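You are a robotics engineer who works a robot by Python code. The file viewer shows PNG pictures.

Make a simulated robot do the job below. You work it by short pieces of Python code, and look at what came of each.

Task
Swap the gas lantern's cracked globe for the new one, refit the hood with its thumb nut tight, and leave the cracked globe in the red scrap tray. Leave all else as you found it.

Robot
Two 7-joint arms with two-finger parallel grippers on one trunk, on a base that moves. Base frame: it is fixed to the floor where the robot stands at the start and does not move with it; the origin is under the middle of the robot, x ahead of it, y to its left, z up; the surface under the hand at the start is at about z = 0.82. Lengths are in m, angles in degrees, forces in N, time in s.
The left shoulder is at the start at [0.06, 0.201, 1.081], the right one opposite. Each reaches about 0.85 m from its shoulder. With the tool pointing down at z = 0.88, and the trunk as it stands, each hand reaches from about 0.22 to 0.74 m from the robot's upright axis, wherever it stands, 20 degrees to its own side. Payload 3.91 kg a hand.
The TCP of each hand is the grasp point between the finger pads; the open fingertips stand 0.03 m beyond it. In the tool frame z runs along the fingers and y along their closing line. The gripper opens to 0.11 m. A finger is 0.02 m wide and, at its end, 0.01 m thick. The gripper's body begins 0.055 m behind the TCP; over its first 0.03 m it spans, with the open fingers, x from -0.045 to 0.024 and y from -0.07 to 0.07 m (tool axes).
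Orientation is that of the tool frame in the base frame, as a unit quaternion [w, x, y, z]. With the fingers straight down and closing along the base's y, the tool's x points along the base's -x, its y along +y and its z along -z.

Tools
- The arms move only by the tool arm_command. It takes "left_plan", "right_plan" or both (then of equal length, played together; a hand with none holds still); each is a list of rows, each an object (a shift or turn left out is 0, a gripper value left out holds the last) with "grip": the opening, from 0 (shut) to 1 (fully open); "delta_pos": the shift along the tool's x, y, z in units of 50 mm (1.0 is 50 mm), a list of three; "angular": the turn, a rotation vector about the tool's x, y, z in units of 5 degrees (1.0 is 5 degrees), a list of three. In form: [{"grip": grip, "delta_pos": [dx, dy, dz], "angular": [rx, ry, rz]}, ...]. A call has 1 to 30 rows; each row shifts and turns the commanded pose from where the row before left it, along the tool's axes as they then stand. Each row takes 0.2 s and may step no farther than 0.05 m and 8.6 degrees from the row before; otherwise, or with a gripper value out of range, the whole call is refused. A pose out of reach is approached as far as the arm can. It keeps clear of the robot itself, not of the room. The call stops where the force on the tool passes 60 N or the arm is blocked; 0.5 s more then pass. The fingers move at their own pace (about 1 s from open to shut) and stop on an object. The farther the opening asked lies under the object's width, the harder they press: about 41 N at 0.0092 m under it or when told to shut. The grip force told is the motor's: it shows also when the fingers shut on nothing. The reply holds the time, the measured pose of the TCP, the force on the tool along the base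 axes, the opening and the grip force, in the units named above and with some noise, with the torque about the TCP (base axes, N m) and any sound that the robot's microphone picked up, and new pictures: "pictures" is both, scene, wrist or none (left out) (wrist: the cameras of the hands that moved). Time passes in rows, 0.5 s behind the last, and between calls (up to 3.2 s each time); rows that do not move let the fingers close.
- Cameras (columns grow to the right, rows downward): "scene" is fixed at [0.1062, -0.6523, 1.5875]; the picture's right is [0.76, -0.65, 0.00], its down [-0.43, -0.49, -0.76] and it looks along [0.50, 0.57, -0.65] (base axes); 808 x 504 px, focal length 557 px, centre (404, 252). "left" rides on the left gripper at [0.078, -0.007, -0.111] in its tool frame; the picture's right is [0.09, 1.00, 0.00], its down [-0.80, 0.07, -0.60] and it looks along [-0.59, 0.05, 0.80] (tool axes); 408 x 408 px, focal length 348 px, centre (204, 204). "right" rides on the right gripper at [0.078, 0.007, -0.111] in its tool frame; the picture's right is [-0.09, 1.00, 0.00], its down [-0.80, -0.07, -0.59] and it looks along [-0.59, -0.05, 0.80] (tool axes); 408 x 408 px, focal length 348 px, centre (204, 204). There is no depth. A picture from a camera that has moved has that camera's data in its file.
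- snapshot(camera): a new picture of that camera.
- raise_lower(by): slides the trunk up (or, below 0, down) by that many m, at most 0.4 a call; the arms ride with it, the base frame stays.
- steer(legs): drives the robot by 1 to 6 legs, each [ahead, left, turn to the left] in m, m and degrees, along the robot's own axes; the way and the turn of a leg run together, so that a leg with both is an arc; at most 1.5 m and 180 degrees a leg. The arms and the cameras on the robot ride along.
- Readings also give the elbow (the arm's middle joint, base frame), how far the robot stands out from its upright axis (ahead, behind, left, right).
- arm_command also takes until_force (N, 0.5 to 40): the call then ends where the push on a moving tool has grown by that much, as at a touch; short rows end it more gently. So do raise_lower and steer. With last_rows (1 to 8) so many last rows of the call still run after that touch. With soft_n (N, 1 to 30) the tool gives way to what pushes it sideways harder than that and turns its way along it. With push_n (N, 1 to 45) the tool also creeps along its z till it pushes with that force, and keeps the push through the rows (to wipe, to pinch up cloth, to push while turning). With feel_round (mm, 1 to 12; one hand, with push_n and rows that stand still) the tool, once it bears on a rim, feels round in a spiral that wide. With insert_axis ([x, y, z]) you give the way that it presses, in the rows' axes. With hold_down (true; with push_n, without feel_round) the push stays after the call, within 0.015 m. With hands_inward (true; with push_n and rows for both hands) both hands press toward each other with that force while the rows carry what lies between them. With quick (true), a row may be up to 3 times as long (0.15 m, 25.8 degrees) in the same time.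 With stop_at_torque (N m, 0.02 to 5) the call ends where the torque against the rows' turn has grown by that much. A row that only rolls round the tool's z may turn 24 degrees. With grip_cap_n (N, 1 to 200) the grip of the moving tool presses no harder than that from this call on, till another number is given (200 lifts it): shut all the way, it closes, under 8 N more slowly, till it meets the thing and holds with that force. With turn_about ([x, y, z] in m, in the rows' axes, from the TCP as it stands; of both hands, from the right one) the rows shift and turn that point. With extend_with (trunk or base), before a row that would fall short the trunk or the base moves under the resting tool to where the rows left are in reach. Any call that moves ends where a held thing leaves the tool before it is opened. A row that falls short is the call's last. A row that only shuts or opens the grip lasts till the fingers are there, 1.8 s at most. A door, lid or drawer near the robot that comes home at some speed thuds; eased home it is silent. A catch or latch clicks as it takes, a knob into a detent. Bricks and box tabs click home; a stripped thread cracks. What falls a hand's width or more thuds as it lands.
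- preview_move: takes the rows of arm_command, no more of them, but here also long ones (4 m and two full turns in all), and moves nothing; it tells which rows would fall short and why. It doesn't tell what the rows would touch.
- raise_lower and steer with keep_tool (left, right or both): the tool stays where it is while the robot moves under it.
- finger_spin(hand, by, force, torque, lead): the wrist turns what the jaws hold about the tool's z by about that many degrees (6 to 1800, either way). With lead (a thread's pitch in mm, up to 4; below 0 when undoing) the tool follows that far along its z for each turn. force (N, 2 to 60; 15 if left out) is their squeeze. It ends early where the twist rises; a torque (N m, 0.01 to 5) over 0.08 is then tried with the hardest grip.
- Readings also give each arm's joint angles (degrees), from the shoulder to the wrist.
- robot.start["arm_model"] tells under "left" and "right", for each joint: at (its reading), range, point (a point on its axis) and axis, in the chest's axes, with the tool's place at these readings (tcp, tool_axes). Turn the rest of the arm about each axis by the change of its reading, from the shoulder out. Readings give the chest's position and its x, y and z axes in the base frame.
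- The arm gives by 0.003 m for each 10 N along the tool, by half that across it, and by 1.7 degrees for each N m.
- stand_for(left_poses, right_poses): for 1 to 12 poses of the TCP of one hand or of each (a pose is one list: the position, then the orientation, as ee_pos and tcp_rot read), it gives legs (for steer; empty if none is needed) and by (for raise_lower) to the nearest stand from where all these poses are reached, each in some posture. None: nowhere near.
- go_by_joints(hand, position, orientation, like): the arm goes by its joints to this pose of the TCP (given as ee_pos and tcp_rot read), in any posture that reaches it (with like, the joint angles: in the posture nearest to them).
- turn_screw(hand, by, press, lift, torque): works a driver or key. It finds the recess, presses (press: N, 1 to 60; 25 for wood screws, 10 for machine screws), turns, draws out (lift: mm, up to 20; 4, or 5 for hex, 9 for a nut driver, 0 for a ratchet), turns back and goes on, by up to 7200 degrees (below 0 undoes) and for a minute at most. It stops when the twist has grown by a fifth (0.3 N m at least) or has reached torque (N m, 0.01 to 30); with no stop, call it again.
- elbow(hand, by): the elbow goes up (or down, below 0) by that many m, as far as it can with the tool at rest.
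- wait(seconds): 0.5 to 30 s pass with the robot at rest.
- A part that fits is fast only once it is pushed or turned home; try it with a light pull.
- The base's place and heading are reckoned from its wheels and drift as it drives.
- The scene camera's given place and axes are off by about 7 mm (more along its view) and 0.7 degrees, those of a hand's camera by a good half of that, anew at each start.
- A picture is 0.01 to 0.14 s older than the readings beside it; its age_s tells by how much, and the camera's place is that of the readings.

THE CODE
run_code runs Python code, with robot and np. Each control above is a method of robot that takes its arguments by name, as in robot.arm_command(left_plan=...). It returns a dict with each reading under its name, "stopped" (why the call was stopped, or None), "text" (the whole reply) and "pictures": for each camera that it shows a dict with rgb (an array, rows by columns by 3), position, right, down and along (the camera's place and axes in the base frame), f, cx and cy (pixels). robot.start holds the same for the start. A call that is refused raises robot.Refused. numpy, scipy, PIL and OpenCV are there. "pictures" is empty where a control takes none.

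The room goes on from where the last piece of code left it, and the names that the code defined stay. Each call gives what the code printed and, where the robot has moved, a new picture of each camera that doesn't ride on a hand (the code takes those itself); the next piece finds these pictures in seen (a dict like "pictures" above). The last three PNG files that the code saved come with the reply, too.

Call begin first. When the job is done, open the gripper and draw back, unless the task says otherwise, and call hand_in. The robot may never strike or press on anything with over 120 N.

Request:
begin()

```text
The code runs in /workdir/runs/start0.
time_s: 0.0
left_ee_pos: [0.3671, 0.0855, 1.2327]
left_tcp_rot: [-0.002, 0.0, 1.0, 0.0]
left_wrist_force: [-0.5, 0.3, -0.4]
left_moment: [-0.03, 0.02, 0.0]
left_grip_width: 0.1098
left_gripper_force: 0.1
left_joint angles: [-47.0, 12.7, -12.3, 83.7, -13.8, 95.4, 34.7]
left_elbow: [0.1116, 0.2655, 1.406]
right_ee_pos: [0.3779, -0.2368, 1.2272]
right_tcp_rot: [0.0, 0.002, 1.0, 0.001]
right_wrist_force: [0.4, -0.8, -0.1]
right_moment: [-0.02, -0.02, 0.01]
right_grip_width: 0.11
right_gripper_force: 0.1
right_joint angles: [2.7, 2.9, 19.3, 86.5, -20.3, 96.2, 15.5]
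right_elbow: [0.0768, -0.3132, 1.3962]
trunk travel left (down, up): [-0.525, 0.065]
robot x, y, heading: [0.0012, 0.0043, 0.0]
stands out: [0.424, 0.287, 0.338, 0.389]
chest position: [0.0011, 0.0001, 1.0806]
chest axes: [[1.0, 0.0, -0.0012], [0.0, 1.0, 0.0004], [0.0012, -0.0004, 1.0]]
at 0 s; pictures: scene
```

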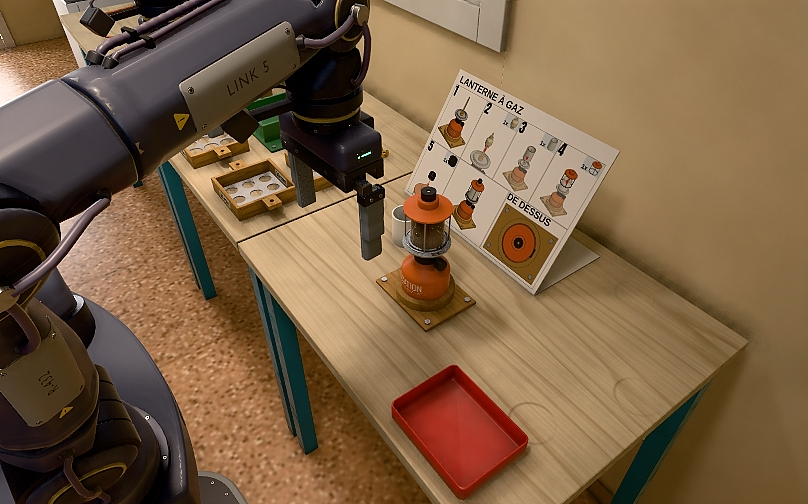

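```python
from PIL import Image
import numpy as np, json
print({k:(v if k!='pictures' else list(v.keys())) for k,v in robot.start.items() if k not in('text',)})
def save(p,name,scale=1,box=None):
    im=Image.fromarray(p['rgb'] if isinstance(p,dict) else p)
    if box: im=im.crop(box)
    if scale!=1: im=im.resize((int(im.width*scale),int(im.height*scale)),Image.LANCZOS)
    im.save(name)
S=robot.start['pictures']['scene']
save(S,'s.png',4,(370,50,630,340))
l=robot.snapshot(camera='left'); r=robot.snapshot(camera='right')
print(l['text'])
save(l['pictures']['left'],'l.png',2); save(r['pictures']['right'],'r.png',2)
```

```text
{'stopped': None, 'time_s': 0.0, 'left_ee_pos': [0.3671, 0.0855, 1.2327], 'left_tcp_rot': [-0.002, 0.0, 1.0, 0.0], 'left_wrist_force': [-0.5, 0.3, -0.4], 'left_moment': [-0.03, 0.02, 0.0], 'left_grip_width': 0.1098, 'left_gripper_force': 0.1, 'left_joint angles': [-47.0, 12.7, -12.3, 83.7, -13.8, 95.4, 34.7], 'left_elbow': [0.1116, 0.2655, 1.406], 'right_ee_pos': [0.3779, -0.2368, 1.2272], 'right_tcp_rot': [0.0, 0.002, 1.0, 0.001], 'right_wrist_force': [0.4, -0.8, -0.1], 'right_moment': [-0.02, -0.02, 0.01], 'right_grip_width': 0.11, 'right_gripper_force': 0.1, 'right_joint angles': [2.7, 2.9, 19.3, 86.5, -20.3, 96.2, 15.5], 'right_elbow': [0.0768, -0.3132, 1.3962], 'trunk travel left (down, up)': [-0.525, 0.065], 'robot x, y, heading': [0.0012, 0.0043, 0.0], 'stands out': [0.424, 0.287, 0.338, 0.389], 'chest position': [0.0011, 0.0001, 1.0806], 'chest axes': [[1.0, 0.0, -0.0012], [0.0, 1.0, 0.0004], [0.0012, -0.0004, 1.0]], 'pictures': ['scene', 'right', 'left'], 'arm_model': {'left': {'at': [-46.97, 12.66, -12.33, 83.69, -13.77, 95.42, 34.74], 'range': [[-129.0, 129.0], [-84.0, 118.0], [-147.0, 147.0], [2.0, 152.0], [-164.0, 164.0], [-115.0, 115.0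], [-172.0, 172.0]], 'point': [[0.0589, 0.1465, -0.1509], [0.0587, 0.2018, 0.0002], [0.0737, 0.2205, 0.0987], [0.1088, 0.2641, 0.3286], [0.1905, 0.2075, 0.3382], [0.364, 0.0871, 0.3585], [0.3641, 0.0871, 0.2885]], 'axis': [[-0.0011, 0.3432, 0.9393], [0.7313, 0.6409, -0.2333], [-0.1484, -0.1843, -0.9716], [0.5723, 0.7852, -0.2364], [-0.8179, 0.5673, -0.0958], [0.5699, 0.8217, 0.0006], [-0.0015, 0.0004, 1.0]], 'slides': [False, False, False, False, False, False, False], 'tcp': [0.3643, 0.087, 0.1535], 'tool_axes': [[-1.0, 0.0, -0.0015], [0.0, 1.0, -0.0004], [0.0015, -0.0004, -1.0]]}, 'right': {'at': [2.69, 2.94, 19.27, 86.47, -20.26, 96.24, 15.47], 'range': [[-129.0, 129.0], [-84.0, 118.0], [-147.0, 147.0], [2.0, 152.0], [-164.0, 164.0], [-115.0, 115.0], [-172.0, 172.0]], 'point': [[0.0589, -0.1459, -0.1508], [0.0587, -0.201, 0.0004], [0.0638, -0.2359, 0.0954], [0.0756, -0.3174, 0.3172], [0.1713, -0.2912, 0.3283], [0.3746, -0.2354, 0.3519], [0.3748, -0.2353, 0.2819]], 'axis': [[0.0011, 0.3426, -0.9395], [0.0465, 0.9385, 0.3423], [0.0501, -0.3444, 0.9375], [-0.2854, 0.8946, 0.3439], [0.9584, 0.263, 0.111], [-0.2646, 0.9643, -0.0003], [0.0024, 0.0003, -1.0]], 'slides': [False, False, False, False, False, False, False], 'tcp': [0.3751, -0.2353, 0.1469], 'tool_axes': [[-1.0, 0.0022, -0.0024], [0.0022, 1.0, 0.0003], [0.0024, 0.0003, -1.0]]}}}
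taken
at 0 s; pictures: s.png, l.png, r.png
```

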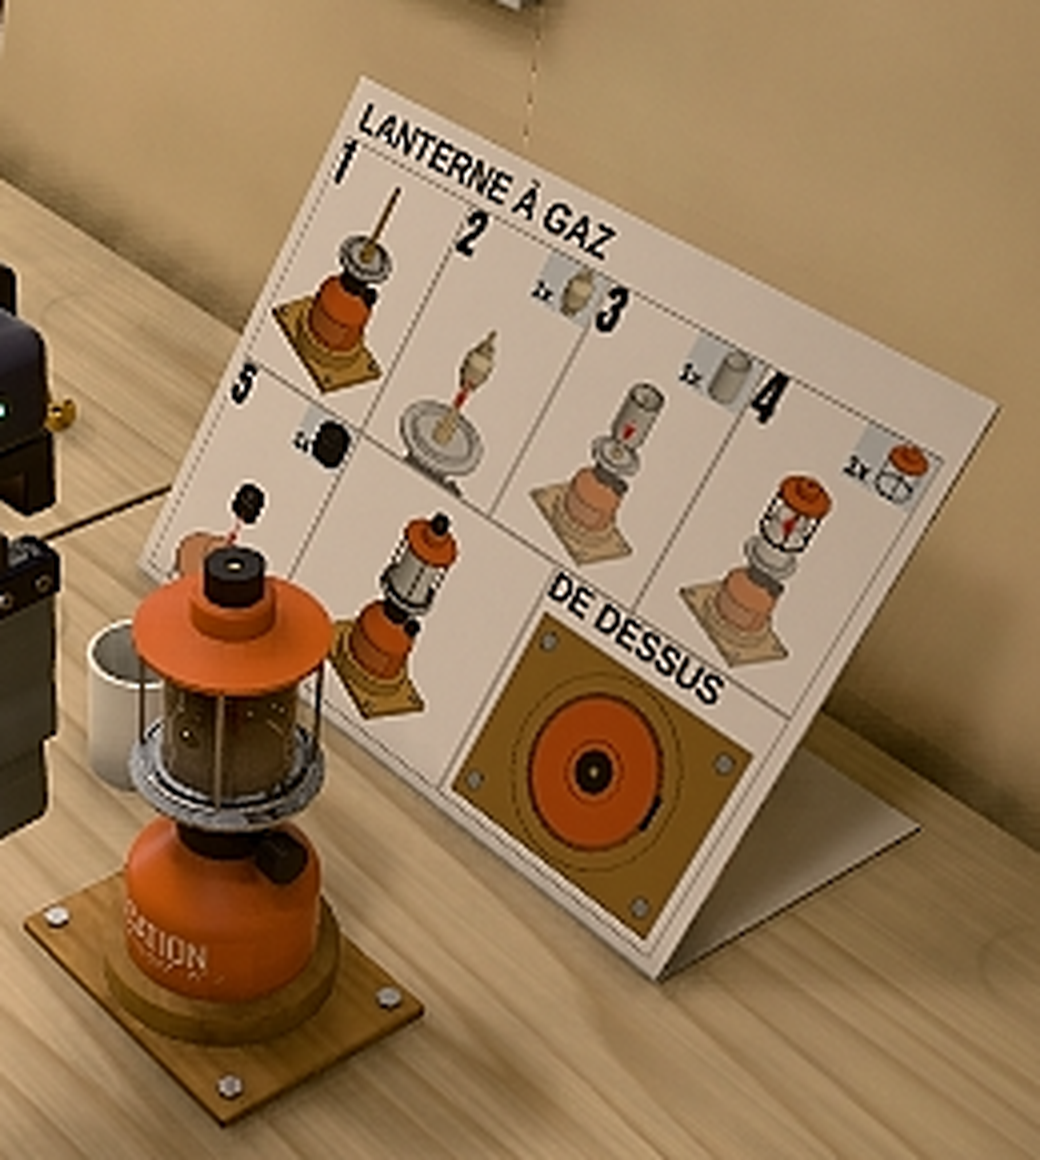

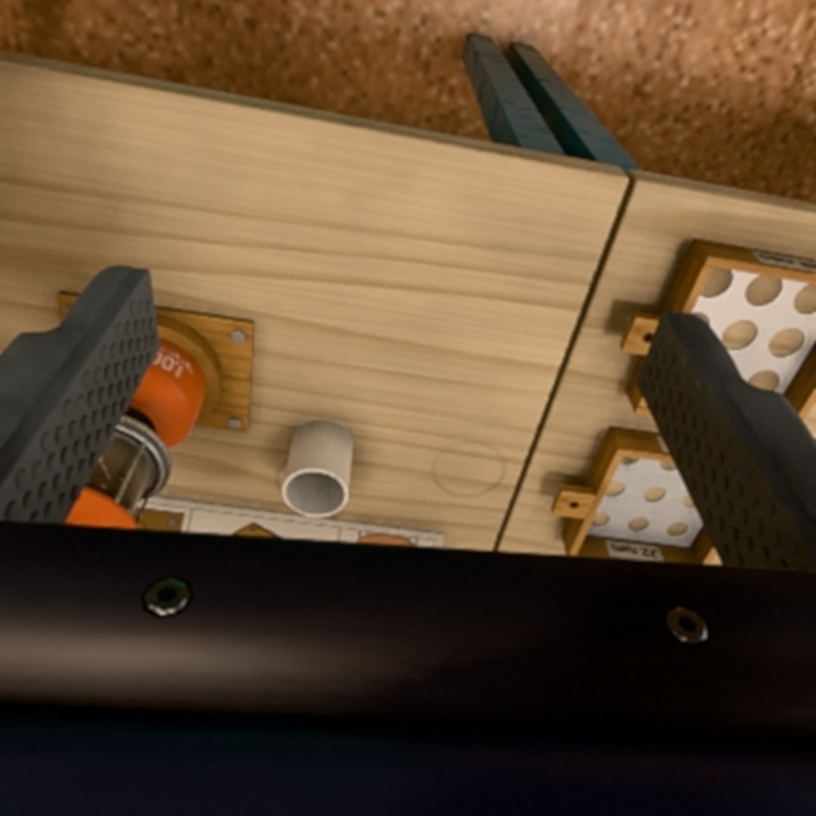

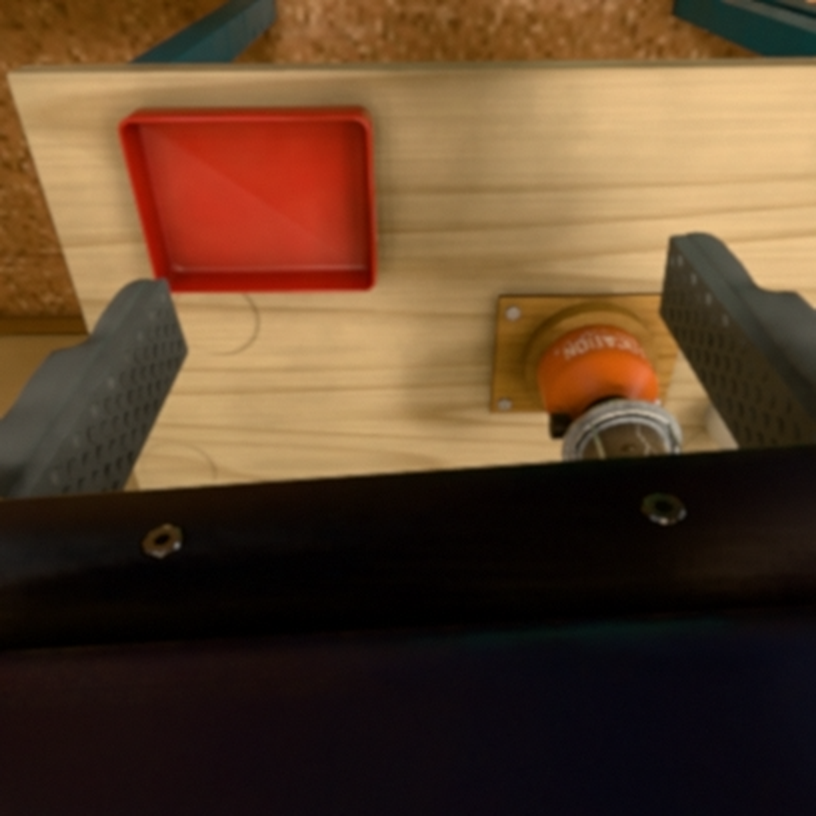

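```python
from scipy.spatial.transform import Rotation as Rot
def ray(p,u,v):
    d=np.array(p['along'])+np.array(p['right'])*(u-p['cx'])/p['f']+np.array(p['down'])*(v-p['cy'])/p['f']
    return np.array(p['position'],float),d/np.linalg.norm(d)
def onz(p,u,v,z):
    o,d=ray(p,u,v); return o+d*(z-o[2])/d[2]
def tri(*obs):
    A=np.zeros((3,3));b=np.zeros(3)
    rs=[ray(*o) for o in obs]
    for o,d in rs:
        M=np.eye(3)-np.outer(d,d);A+=M;b+=M@o
    x=np.linalg.solve(A,b)
    return x,[round(float(np.linalg.norm(np.cross(x-o,d))),4) for o,d in rs]
def proj(p,X):
    d=np.array(X)-np.array(p['position'])
    z=d@np.array(p['along'])
    return np.array([p['cx']+p['f']*(d@np.array(p['right']))/z,p['cy']+p['f']*(d@np.array(p['down']))/z])
np.set_printoptions(precision=4,suppress=True)
L0=l['pictures']['left'];R0=r['pictures']['right']
print({k:v for k,v in L0.items() if k!='rgb'})
print({k:v for k,v in S.items() if k!='rgb'})
def sp(u,v): return (S,370+u/4,50+v/4)
print('bolt near right',tri(sp(230,1085),(R0,513/2,313/2)))
print('bolt far right',tri(sp(388,997),(R0,503/2,405/2)))
print('bolt near left',tri(sp(57,915),(L0,238/2,336/2)))
print('bolt far left',onz(L0,234/2,424/2,0.83))
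print('tray',[onz(R0,u/2,v/2,0.85) for u,v in[(122,118),(372,112),(375,290),(160,290)]])
print('tray',tri((S,392,403),(R0,372/2,118/2)),tri((S,456,365),(R0,375/2,288/2)),tri((S,462,495),(R0,122/2,122/2)))
print('globe top',tri(sp(125,652),(L0,315/2,492/2)))
print('globe base',onz(L0,321/2,445/2,0.82))
for z in [1.0,1.03,1.06,1.09]: print(onz(*sp(234,565),z))
```

```text
{'position': array([0.2883, 0.0792, 1.3458]), 'right': array([-0.088 ,  0.9961,  0.0014]), 'down': array([0.8015, 0.0699, 0.5938]), 'along': array([ 0.5913,  0.0534, -0.8046]), 'f': 347.5, 'cx': 204.0, 'cy': 204.0, 'age_s': 0.12}
{'position': array([ 0.1062, -0.6523,  1.5875]), 'right': array([ 0.7571, -0.6533,  0.    ]), 'down': array([-0.4261, -0.4938, -0.758 ]), 'along': array([ 0.4952,  0.5739, -0.6523]), 'f': 557.1, 'cx': 404.0, 'cy': 252.0, 'age_s': 0.112}
bolt near right (array([ 0.5777, -0.1689,  0.843 ]), [0.0012, 0.0012])
bolt far right (array([ 0.669 , -0.1776,  0.844 ]), [0.0018, 0.0018])
bolt near left (array([ 0.591 , -0.0343,  0.8463]), [0.0023, 0.0023])
bolt far left [ 0.7001 -0.0475  0.83  ]
tray [array([ 0.4019, -0.4284,  0.85  ]), array([ 0.4131, -0.2625,  0.85  ]), array([ 0.5426, -0.2759,  0.85  ]), array([ 0.5275, -0.4413,  0.85  ])]
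tray (array([ 0.417 , -0.263 ,  0.8524]), [0.0007, 0.0007]) (array([ 0.5417, -0.2758,  0.852 ]), [0.0017, 0.0017]) (array([ 0.4037, -0.432 ,  0.8409]), [0.0026, 0.0026])
globe top (array([0.6959, 0.0372, 0.9144]), [0.0031, 0.0031])
globe base [0.7269 0.0332 0.82  ]
[ 0.6992 -0.0345  1.    ]
[ 0.6689 -0.0661  1.03  ]
[ 0.6386 -0.0976  1.06  ]
[ 0.6083 -0.1291  1.09  ]
at 0 s; pictures: none, as the robot has not moved
```

```python
for uv in [(238,243),(435,500),(746,342),(537,294),(407,192),(598,257)]: print(uv,onz(S,*uv,0.835))
print('legs',onz(S,308,452,0),onz(S,210,298,0))
print('base', onz(S,245,500,0.2),onz(S,245,500,0.3))
Qd=[0,0,1,0]
for h in ['right','left']:
  for z in [1.05,1.15,1.22]:
    for xy in [(0.63,-0.105),(0.70,0.037)]:
        o=robot.stand_for(**{h+'_poses':[[xy[0],xy[1],z]+Qd]})
        print(h,xy,z,o['text'])
```

```text
(238, 243) [0.4313 0.2607 0.835 ]
(435, 500) [ 0.3705 -0.4107  0.835 ]
(746, 342) [ 0.9717 -0.5619  0.835 ]
(537, 294) [ 0.7891 -0.2485  0.835 ]
(407, 192) [0.8251 0.17   0.835 ]
(598, 257) [ 0.9682 -0.2619  0.835 ]
legs [0.4699 0.2221 0.    ] [0.5423 1.0368 0.    ]
base [0.2316 0.1055 0.2   ] [0.2225 0.0509 0.3   ]
right (0.63, -0.105) 1.05 legs: [[0.15, 0.0, 0.0]]
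by: 0.0
right (0.7, 0.037) 1.05 legs: [[0.15, 0.0, 0.0], [0.0, 0.0, 15.0]]
by: 0.0
right (0.63, -0.105) 1.15 legs: [[0.15, 0.0, 0.0]]
by: 0.0
right (0.7, 0.037) 1.15 legs: [[0.15, 0.15, 0.0], [0.0, 0.0, 15.0]]
by: 0.0
right (0.63, -0.105) 1.22 legs: [[0.15, 0.0, 0.0], [0.0, 0.0, 15.0]]
by: 0.0
right (0.7, 0.037) 1.22 legs: [[0.15, 0.15, 0.0], [0.0, 0.0, 15.0]]
by: 0.0
left (0.63, -0.105) 1.05 legs: [[0.15, -0.075, 0.0]]
by: 0.0
left (0.7, 0.037) 1.05 legs: [[0.15, -0.15, 0.0]]
by: 0.0
left (0.63, -0.105) 1.15 legs: [[0.15, -0.15, 0.0]]
by: 0.0
left (0.7, 0.037) 1.15 legs: [[0.15, -0.075, 0.0], [0.0, 0.0, -15.0]]
by: 0.0
left (0.63, -0.105) 1.22 legs: [[0.15, -0.15, 0.0], [0.0, 0.0, -15.0]]
by: 0.0
left (0.7, 0.037) 1.22 legs: [[0.15, -0.075, 0.0], [0.0, 0.0, -15.0]]
by: 0.0
at 0 s; pictures: scene
```

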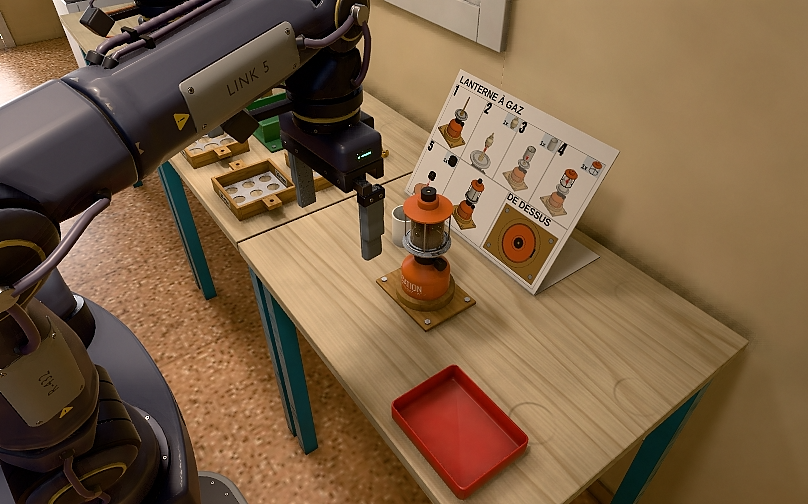

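```python
def Q2R(q): return Rot.from_quat([q[1],q[2],q[3],q[0]])
def R2Q(R): 
    x,y,z,w=R.as_quat(); return [w,x,y,z]
last={'o':robot.start}
def upd(o):
    last['o']=o; return o
def pose(h):
    o=last['o']; return np.array(o[h+'_ee_pos'],float),Q2R(o[h+'_tcp_rot'])
RD=Q2R([0,0,1,0])
def down(yaw=0,tilt=0):
    # tilt>0: fingers point forward
    return Rot.from_euler('z',yaw,degrees=True)*Rot.from_euler('y',-tilt,degrees=True)*RD
def rows_to(p0,R0,p1,R1,step=0.03,astep=6,grip=None,n=None):
    rv=(R0.inv()*R1).as_rotvec()
    if n is None: n=int(max(1,np.ceil(np.linalg.norm(p1-p0)/step),np.ceil(np.degrees(np.linalg.norm(rv))/astep)))
    rows=[];R=R0
    for i in range(n):
        d=R.inv().apply((p1-p0)/n)
        row={'delta_pos':[float(x) for x in d/0.05],'angular':[float(x) for x in np.degrees(rv)/n/5]}
        if grip is not None: row['grip']=grip
        rows.append(row);R=R*Rot.from_rotvec(rv/n)
    return rows
def brief(o,h):
    print(h,'t',o['time_s'],'pos',o[h+'_ee_pos'],'rot',o[h+'_tcp_rot'],'F',o[h+'_wrist_force'],'M',o[h+'_moment'],'w',o[h+'_grip_width'],'gf',o[h+'_gripper_force'],'stop',o['stopped'])
    std=('time_s','left_','right_','trunk','robot x','stands out','chest')
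    ex=[ln for ln in o['text'].split('\n') if not ln.startswith(std)]
    if ex: print('   ',' | '.join(ex))
def move(h,p=None,R=None,step=0.03,astep=6,grip=None,d=None,quiet=False,**kw):
    p0,R0=pose(h)
    p1=p0 if p is None else np.array(p,float)
    if d is not None: p1=p1+np.array(d,float)
    R1=R0 if R is None else R
    rows=rows_to(p0,R0,p1,R1,step,astep,grip)
    for i in range(0,len(rows),30):
        o=upd(robot.arm_command(**{h+'_plan':rows[i:i+30]},**kw))
        if o['stopped']: break
    if not quiet or o['stopped']: brief(o,h)
    return o
def prev(h,p,R):
    p0,R0=pose(h)
    print(robot.preview_move(**{h+'_plan':rows_to(p0,R0,np.array(p,float),R,0.04,8)})['text'])
def snap(c):
    return robot.snapshot(camera=c)['pictures'][c]
prev('right',[0.36,-0.237,1.2],down(0,-25))
move('right',[0.36,-0.237,1.2],down(0,-25))
move('left',[0.36,0.085,1.2],down(0,-25))
R1=snap('right');L1=snap('left');save(R1,'r.png',2);save(L1,'l.png',2)
```

```text
every row is in reach
right t 2.0 pos [0.3573, -0.2367, 1.1994] rot [-0.215, 0.002, 0.977, -0.001] F [-0.3, 0.5, -0.2] M [-0.02, 0.01, 0.02] w 0.11 gf 0.0 stop None
    right joints allow a turn about the tool's z of: [160.0, -190.0]
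left t 4.2 pos [0.3602, 0.0873, 1.202] rot [-0.214, 0.0, 0.977, 0.0] F [-0.4, 0.3, 0.3] M [-0.01, 0.01, 0.03] w 0.1098 gf 0.0 stop None
    left joints allow a turn about the tool's z of: [230.0, -170.0]
at 4 s; pictures: scene, r.png, l.png
```

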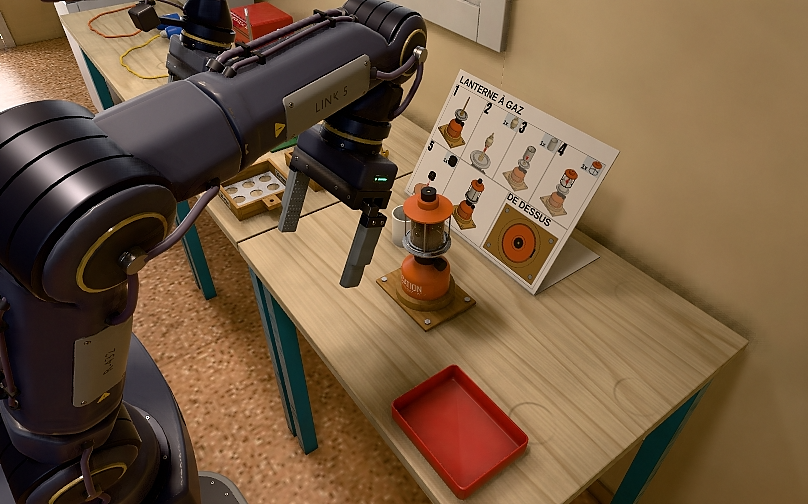

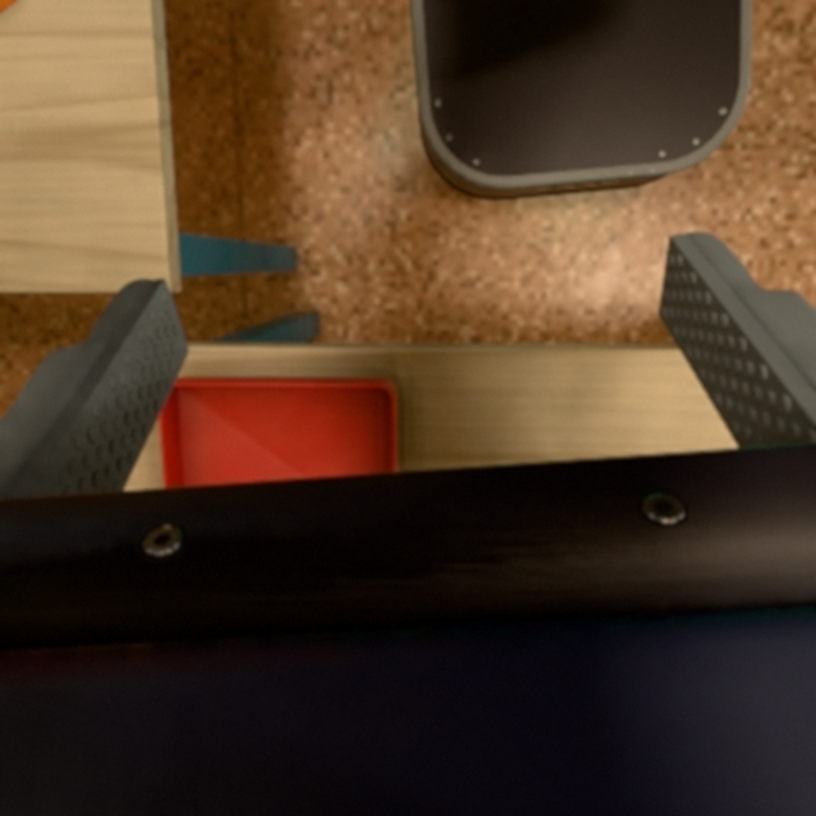

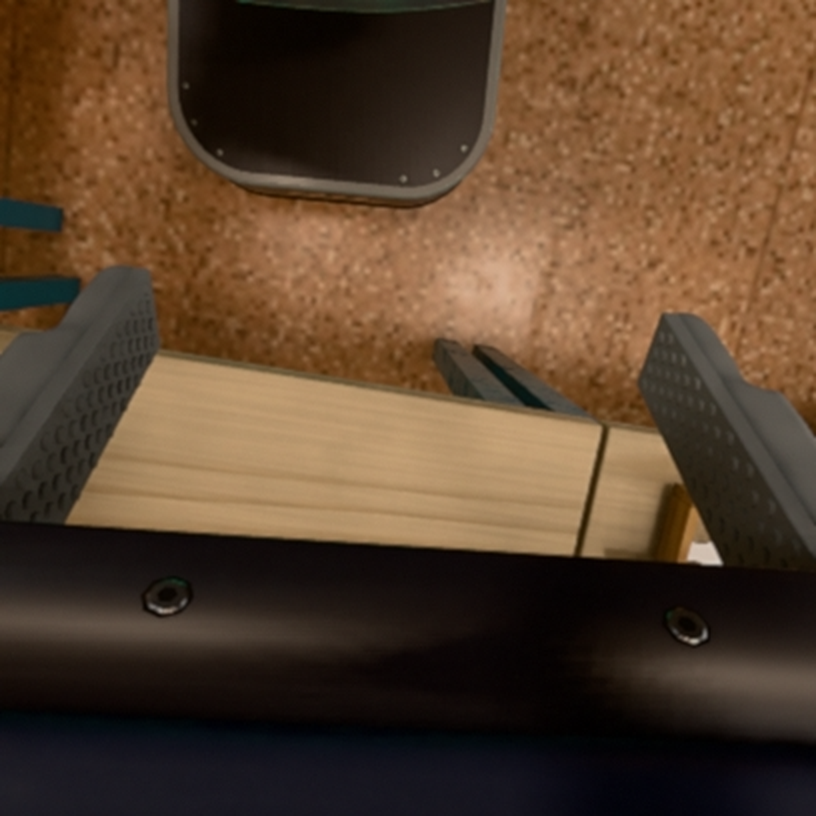

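```python
print('screw R', tri((R1,476/2,162/2),(L1,220/2,152/2)), tri((R1,723/2,111/2),(L1,464/2,148/2)))
z=tri((R1,476/2,162/2),(L1,220/2,152/2))[0][2]
print('front',onz(R1,580/2,188/2,z),onz(L1,340/2,200/2,z),'sides',onz(R1,415/2,50/2,z),onz(L1,503/2,50/2,z))
print('legs',onz(L1,437/2,342/2,0),onz(R1,318/2,315/2,0),onz(R1,296/2,250/2,0))
print('right table',onz(R1,180/2,290/2,0.835),onz(R1,163/2,0,0.835))
print(last['o']['text'])
```

```text
screw R (array([ 0.1971, -0.162 ,  0.2745]), [0.002, 0.002]) (array([0.1599, 0.1883, 0.2724]), [0.0033, 0.0033])
front [ 0.2439 -0.0145  0.2745] [0.251  0.0134 0.2745] sides [ 0.0378 -0.2381  0.2745] [0.0278 0.2307 0.2745]
legs [0.4768 0.1982 0.    ] [ 0.4119 -0.4633  0.    ] [ 0.2874 -0.4918  0.    ]
right table [ 0.3377 -0.4142  0.835 ] [ 0.1485 -0.3973  0.835 ]
time_s: 4.2
left_ee_pos: [0.3602, 0.0873, 1.202]
left_tcp_rot: [-0.214, 0.0, 0.977, 0.0]
left_wrist_force: [-0.4, 0.3, 0.3]
left_moment: [-0.01, 0.01, 0.03]
left_grip_width: 0.1098
left_gripper_force: 0.0
left_joint angles: [-38.5, 23.5, -13.7, 78.1, -1.2, 109.7, 28.7]
left_elbow: [0.1643, 0.2281, 1.4014]
right_ee_pos: [0.3575, -0.2368, 1.1993]
right_tcp_rot: [-0.216, 0.002, 0.976, -0.001]
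right_wrist_force: [0.2, 0.2, 0.2]
right_moment: [0.0, 0.04, -0.01]
right_grip_width: 0.11
right_gripper_force: 0.1
right_joint angles: [2.9, 14.1, 17.5, 81.8, -16.8, 113.8, 16.9]
right_elbow: [0.142, -0.3197, 1.3875]
left joints allow a turn about the tool's z of: [230.0, -170.0]
trunk travel left (down, up): [-0.525, 0.065]
robot x, y, heading: [0.0012, 0.0043, 0.0]
stands out: [0.507, 0.287, 0.298, 0.39]
chest position: [0.0016, 0.0, 1.0806]
chest axes: [[1.0, 0.0, -0.0017], [0.0, 1.0, 0.0004], [0.0017, -0.0004, 1.0]]
at 4 s; pictures: none, as the robot has not moved
```

```python
move('right',[0.33,-0.237,1.2],down(0,0))
move('left',[0.33,0.15,1.2],down(0,0))
o=upd(robot.raise_lower(by=0.04))
o=upd(robot.steer(legs=[[0.17,0,0]]))
print(o['text'])
print({k:v for k,v in o['pictures']['scene'].items() if k!='rgb'})
```

```text
right t 5.7 pos [0.332, -0.2346, 1.1986] rot [0.0, -0.003, 1.0, 0.001] F [0.8, 0.0, -0.4] M [-0.01, -0.05, 0.05] w 0.11 gf 0.1 stop None
    right joints allow a turn about the tool's z of: [160.0, -180.0]
left t 7.1 pos [0.3272, 0.1493, 1.2002] rot [0.0, 0.0, 1.0, 0.001] F [0.3, -1.1, -1.2] M [0.01, 0.01, 0.03] w 0.1098 gf 0.1 stop None
    left joints allow a turn about the tool's z of: [200.0, -140.0]
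time_s: 9.9
left_ee_pos: [0.4949, 0.1485, 1.2403]
left_tcp_rot: [-0.001, 0.0, 1.0, 0.001]
left_wrist_force: [1.1, 0.4, -0.1]
left_moment: [0.01, -0.01, 0.01]
left_grip_width: 0.1098
left_gripper_force: 0.1
left_joint angles: [-43.1, 0.7, -12.3, 98.5, -17.1, 91.4, 32.0]
left_elbow: [0.2302, 0.3153, 1.4373]
right_ee_pos: [0.4982, -0.2351, 1.2394]
right_tcp_rot: [0.0, -0.003, 1.0, 0.001]
right_wrist_force: [-0.1, -0.6, 0.4]
right_moment: [0.02, 0.03, 0.02]
right_grip_width: 0.11
right_gripper_force: 0.1
right_joint angles: [3.7, -5.2, 18.2, 98.4, -17.7, 91.6, 14.4]
right_elbow: [0.1967, -0.3133, 1.4373]
trunk travel left (down, up): [-0.564, 0.026]
robot x, y, heading: [0.1641, 0.0013, -0.4]
stands out: [0.381, 0.287, 0.389, 0.384]
chest position: [0.1672, -0.0003, 1.1192]
chest axes: [[1.0, -0.0016, -0.0015], [0.0016, 1.0, 0.0002], [0.0015, -0.0002, 1.0]]
{'position': array([ 0.1062, -0.6523,  1.5875]), 'right': array([ 0.7571, -0.6533,  0.    ]), 'down': array([-0.4261, -0.4938, -0.758 ]), 'along': array([ 0.4952,  0.5739, -0.6523]), 'f': 557.1, 'cx': 404.0, 'cy': 252.0, 'age_s': 0.109}
at 10 s; pictures: scene
```

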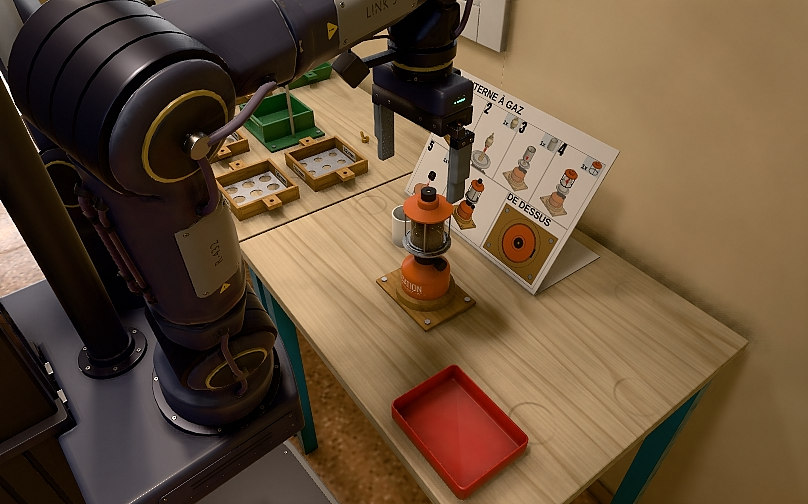

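```python
CAM={'left':np.array([0.078,-0.007,-0.111]),'right':np.array([0.078,0.007,-0.111])}
def lookpose(h,T,yaw,tilt,dist,ang=24):
    R=down(yaw,tilt)
    a=np.radians(ang)
    dirt=np.array([-np.sin(a),0,np.cos(a)])
    cam=np.array(T)-R.apply(dirt)*dist
    return cam-R.apply(CAM[h]),R
AX=np.array([0.63,-0.105])
for yaw,tilt in [(-50,55),(-60,60),(-45,45)]:
    p,R=lookpose('left',[*AX,1.0],yaw,tilt,0.26); print(p); prev('left',p,R)
```

```text
[ 0.5585 -0.0089  1.0498]
every row is in reach
[0.5743 0.0054 1.0392]
every row is in reach
[ 0.5578 -0.0229  1.0698]
every row is in reach
at 10 s; pictures: scene
```

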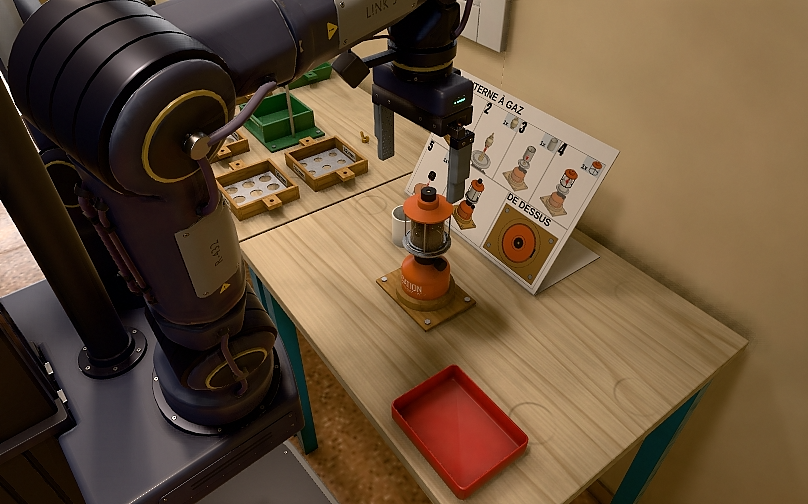

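```python
def saveu(p,name,scale=2,box=None):
    im=Image.fromarray(p['rgb'])
    if box: im=im.crop(box)
    im=im.resize((int(im.width*scale),int(im.height*scale)),Image.BICUBIC).rotate(180); im.save(name)
p,R=lookpose('left',[*AX,1.0],-55,58,0.28,ang=22)
move('left',p+[-0.02,0.03,0.06],R)
move('left',p,R)
L2=snap('left');save(L2,'l.png',3,(54,0,354,300))
p,R=lookpose('right',[*AX,1.02],20,15,0.28,ang=24);print(p)
move('right',p,R)
R2=snap('right');save(R2,'r.png',3,(54,0,354,300))
```

```text
left t 13.3 pos [0.5361, 0.0458, 1.1154] rot [0.429, 0.404, 0.776, -0.224] F [0.9, -0.2, -0.4] M [0.01, -0.01, -0.03] w 0.1098 gf 0.0 stop None
    left joints allow a turn about the tool's z of: [40.0, -300.0]
left t 14.3 pos [0.5556, 0.0127, 1.0551] rot [0.43, 0.404, 0.776, -0.224] F [0.3, -0.4, -0.2] M [-0.02, 0.01, 0.01] w 0.1098 gf 0.0 stop None
    left joints allow a turn about the tool's z of: [60.0, -360.0]
[ 0.5646 -0.1363  1.1506]
right t 15.8 pos [0.5667, -0.1357, 1.151] rot [0.129, -0.173, 0.976, 0.021] F [-0.7, -0.3, -0.3] M [0.01, 0.02, 0.01] w 0.11 gf 0.1 stop None
    right joints allow a turn about the tool's z of: [160.0, -190.0]
at 16 s; pictures: scene, l.png, r.png
```

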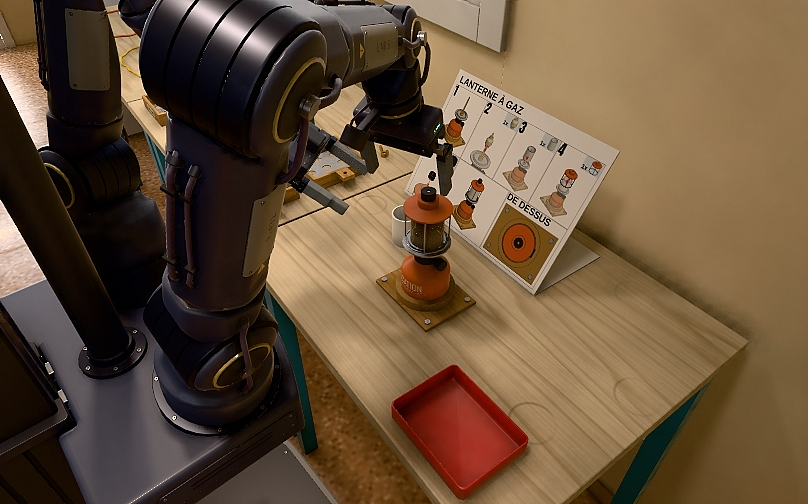

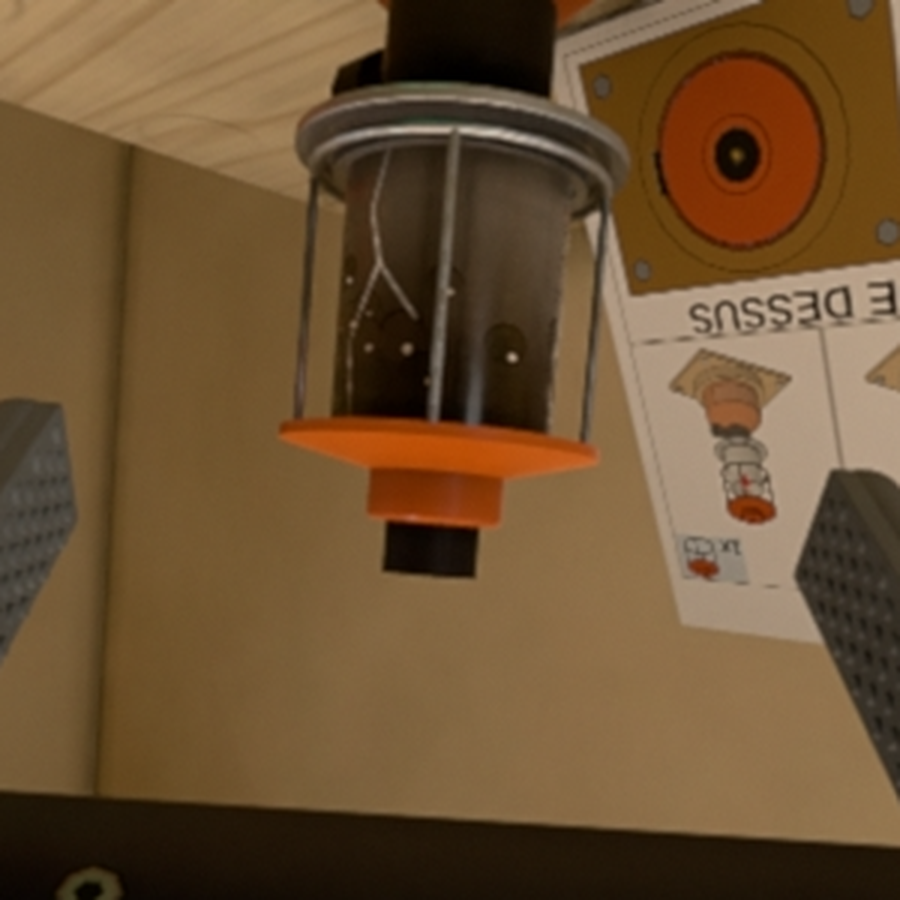

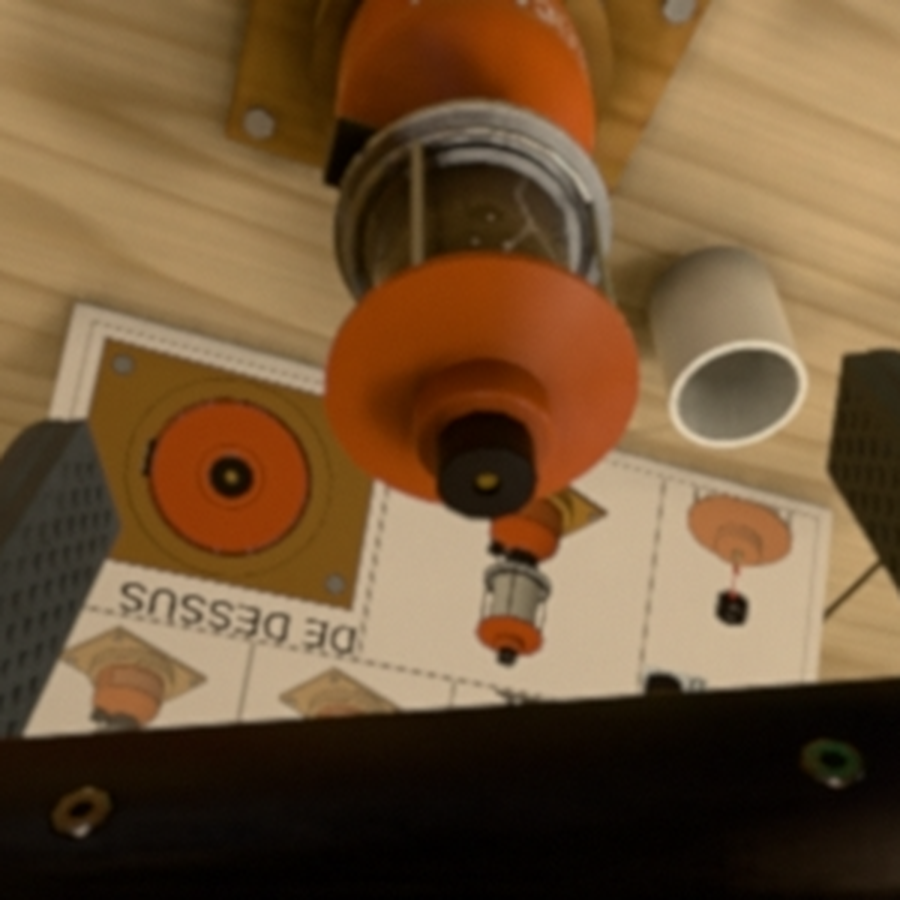

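```python
def z3(p,u,v): return (p,54+u/3-0.5+0.5,v/3)
top,e=tri(z3(L2,429,574),z3(R2,486,482));print('nut top',top,e)
print(tri(z3(L2,429,574),z3(R2,486,482),sp(234,565)))
def onaxis(p,u,v,ax):
    # point on the ray nearest to the vertical line: height and signed offset
    o,d=ray(p,u,v); h=d[:2]/np.linalg.norm(d[:2]); t=(np.array(ax)-o[:2])@h/np.linalg.norm(d[:2])
    X=o+d*t; return round(X[2],4),round(float(np.cross(np.r_[h,0],np.r_[X[:2]-ax,0])[2]),4)
ax=top[:2]
for n,pts in dict(nut=[(384,571),(475,577)],nutb=[(386,520),(478,527)],boss=[(368,515),(500,525)],bossb=[(370,470),(502,480)],hood=[(279,432),(598,458)],globe=[(333,405),(552,420),(346,210),(571,220)],seat=[(297,135),(628,155)],wire=[(299,410),(586,435),(314,190),(606,205)]).items():
    print(n,[onaxis(*z3(L2,*q),ax) for q in pts])
print('new globe top',tri(z3(R2,738,393),(L0,315/2,492/2),sp(125,652)))
gt=tri(z3(R2,738,393),(L0,315/2,492/2))[0]
print(gt,[onaxis(*z3(R2,*q),gt[:2]) for q in [(670,405),(806,380),(650,315),(772,280)]])
print('bolts',tri(z3(R2,258,122),sp(388,997),(R0,503/2,405/2)))
save(S,'s.png',8,(430,85,610,230))
```

```text
nut top [ 0.6348 -0.1044  1.0586] [0.0027, 0.0027]
(array([ 0.6344, -0.1031,  1.0604]), [0.0015, 0.0045, 0.0036])
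nut [(np.float64(1.0604), -0.01), (np.float64(1.0603), 0.0142)]
nutb [(np.float64(1.0469), -0.0104), (np.float64(1.047), 0.014)]
boss [(np.float64(1.046), -0.0153), (np.float64(1.046), 0.0198)]
bossb [(np.float64(1.0342), -0.0155), (np.float64(1.0342), 0.0194)]
hood [(np.float64(1.0265), -0.0396), (np.float64(1.027), 0.0439)]
globe [(np.float64(1.0182), -0.0263), (np.float64(1.0178), 0.0312), (np.float64(0.9686), -0.0262), (np.float64(0.9668), 0.032)]
seat [(np.float64(0.9522), -0.0397), (np.float64(0.9507), 0.045)]
wire [(np.float64(1.0204), -0.0349), (np.float64(1.0213), 0.0403), (np.float64(0.9649), -0.0346), (np.float64(0.963), 0.0405)]
new globe top (array([0.6985, 0.0343, 0.9104]), [0.0075, 0.0049, 0.0055])
[0.7098 0.0349 0.8988] [(np.float64(0.8893), -0.0273), (np.float64(0.9012), 0.0279), (np.float64(0.8253), -0.027), (np.float64(0.832), 0.0287)]
bolts (array([ 0.6708, -0.1765,  0.8418]), [0.0007, 0.0017, 0.0022])
at 16 s; pictures: s.png
```

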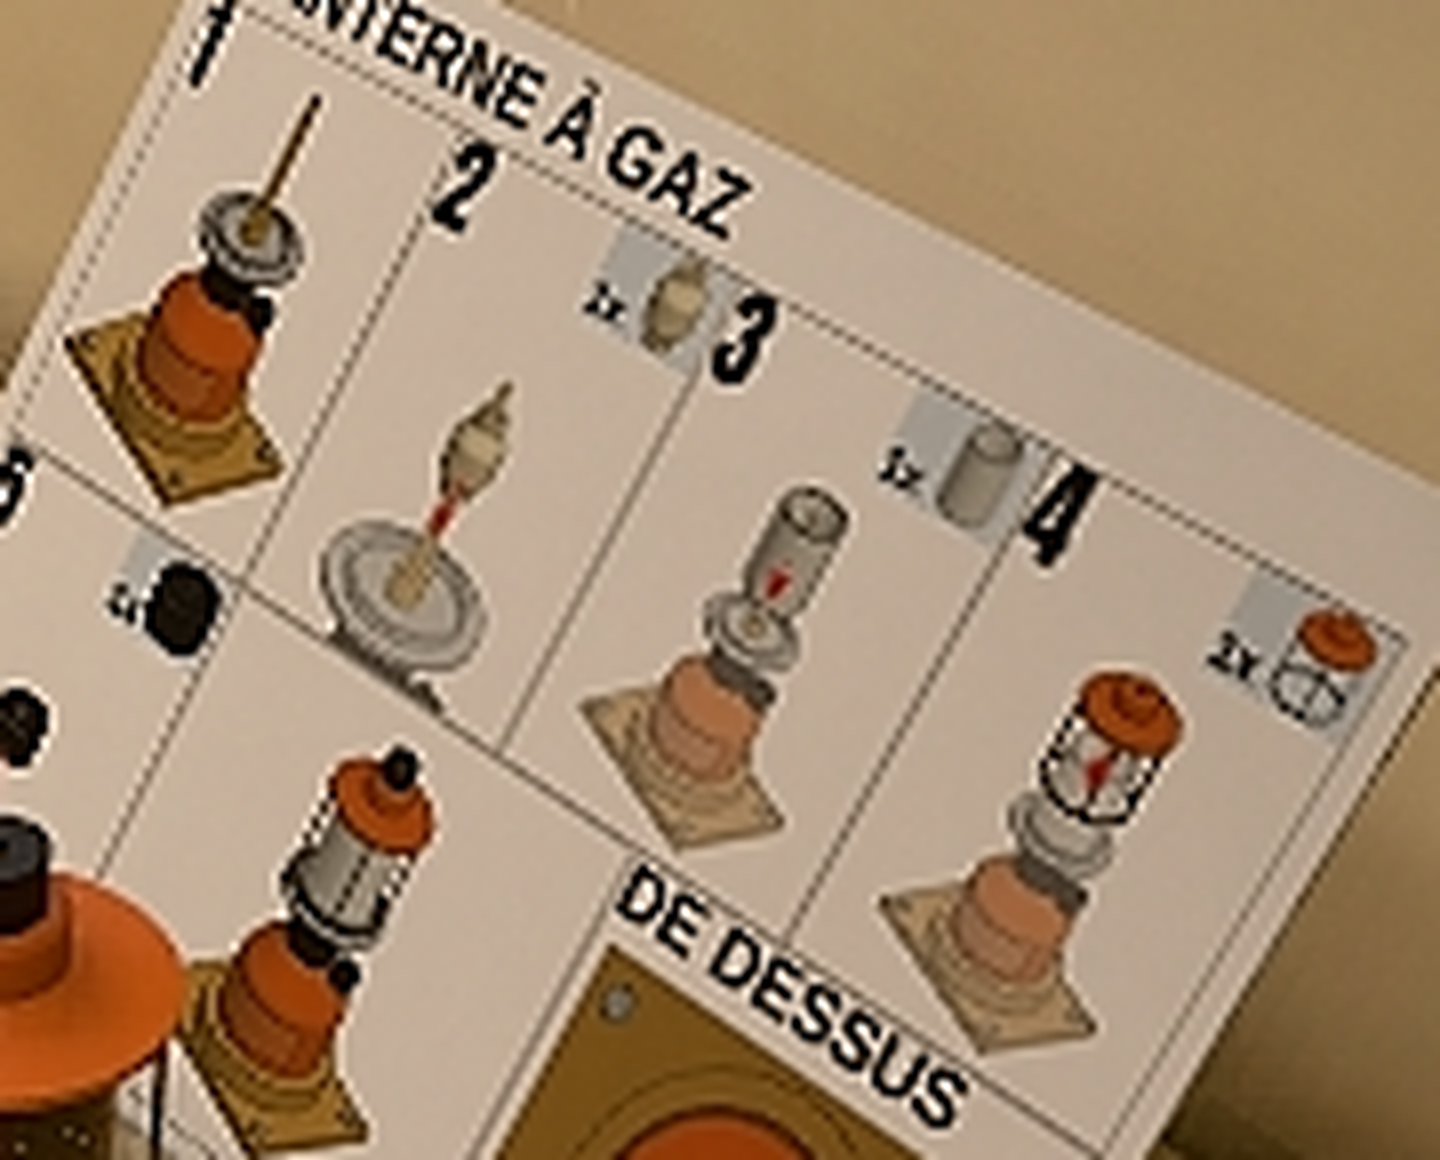

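```python
AX=np.array([0.634,-0.104])
move('right',[*AX,1.15],down(0,0),grip=0.0)
o=upd(robot.arm_command(right_plan=[{'grip':0.0}]))
move('right',[*AX,1.105],down(0,0),step=0.015)
move('right',[*AX,1.105],down(0,0))
L3=snap('left');save(L3,'l.png',3,(54,0,354,300))
R3=snap('right');save(R3,'r.png',3,(54,0,354,300))
```

```text
right t 17.3 pos [0.6341, -0.1055, 1.1492] rot [-0.002, 0.003, 1.0, 0.0] F [0.1, -0.9, 0.2] M [0.04, -0.01, 0.04] w 0.0001 gf 11.5 stop None
    right joints allow a turn about the tool's z of: [150.0, -230.0]
right t 18.9 pos [0.6345, -0.1063, 1.1052] rot [-0.002, -0.003, 1.0, -0.001] F [-0.1, -0.5, -1.1] M [-0.01, 0.01, 0.01] w 0.0001 gf 32.0 stop None
    right joints allow a turn about the tool's z of: [150.0, -230.0]
right t 19.3 pos [0.635, -0.1034, 1.1077] rot [-0.001, 0.003, 1.0, 0.003] F [0.2, -0.4, 0.9] M [0.02, 0.01, 0.04] w 0.0001 gf 31.8 stop None
    right joints allow a turn about the tool's z of: [200.0, -230.0]
at 19 s; pictures: scene, l.png, r.png
```

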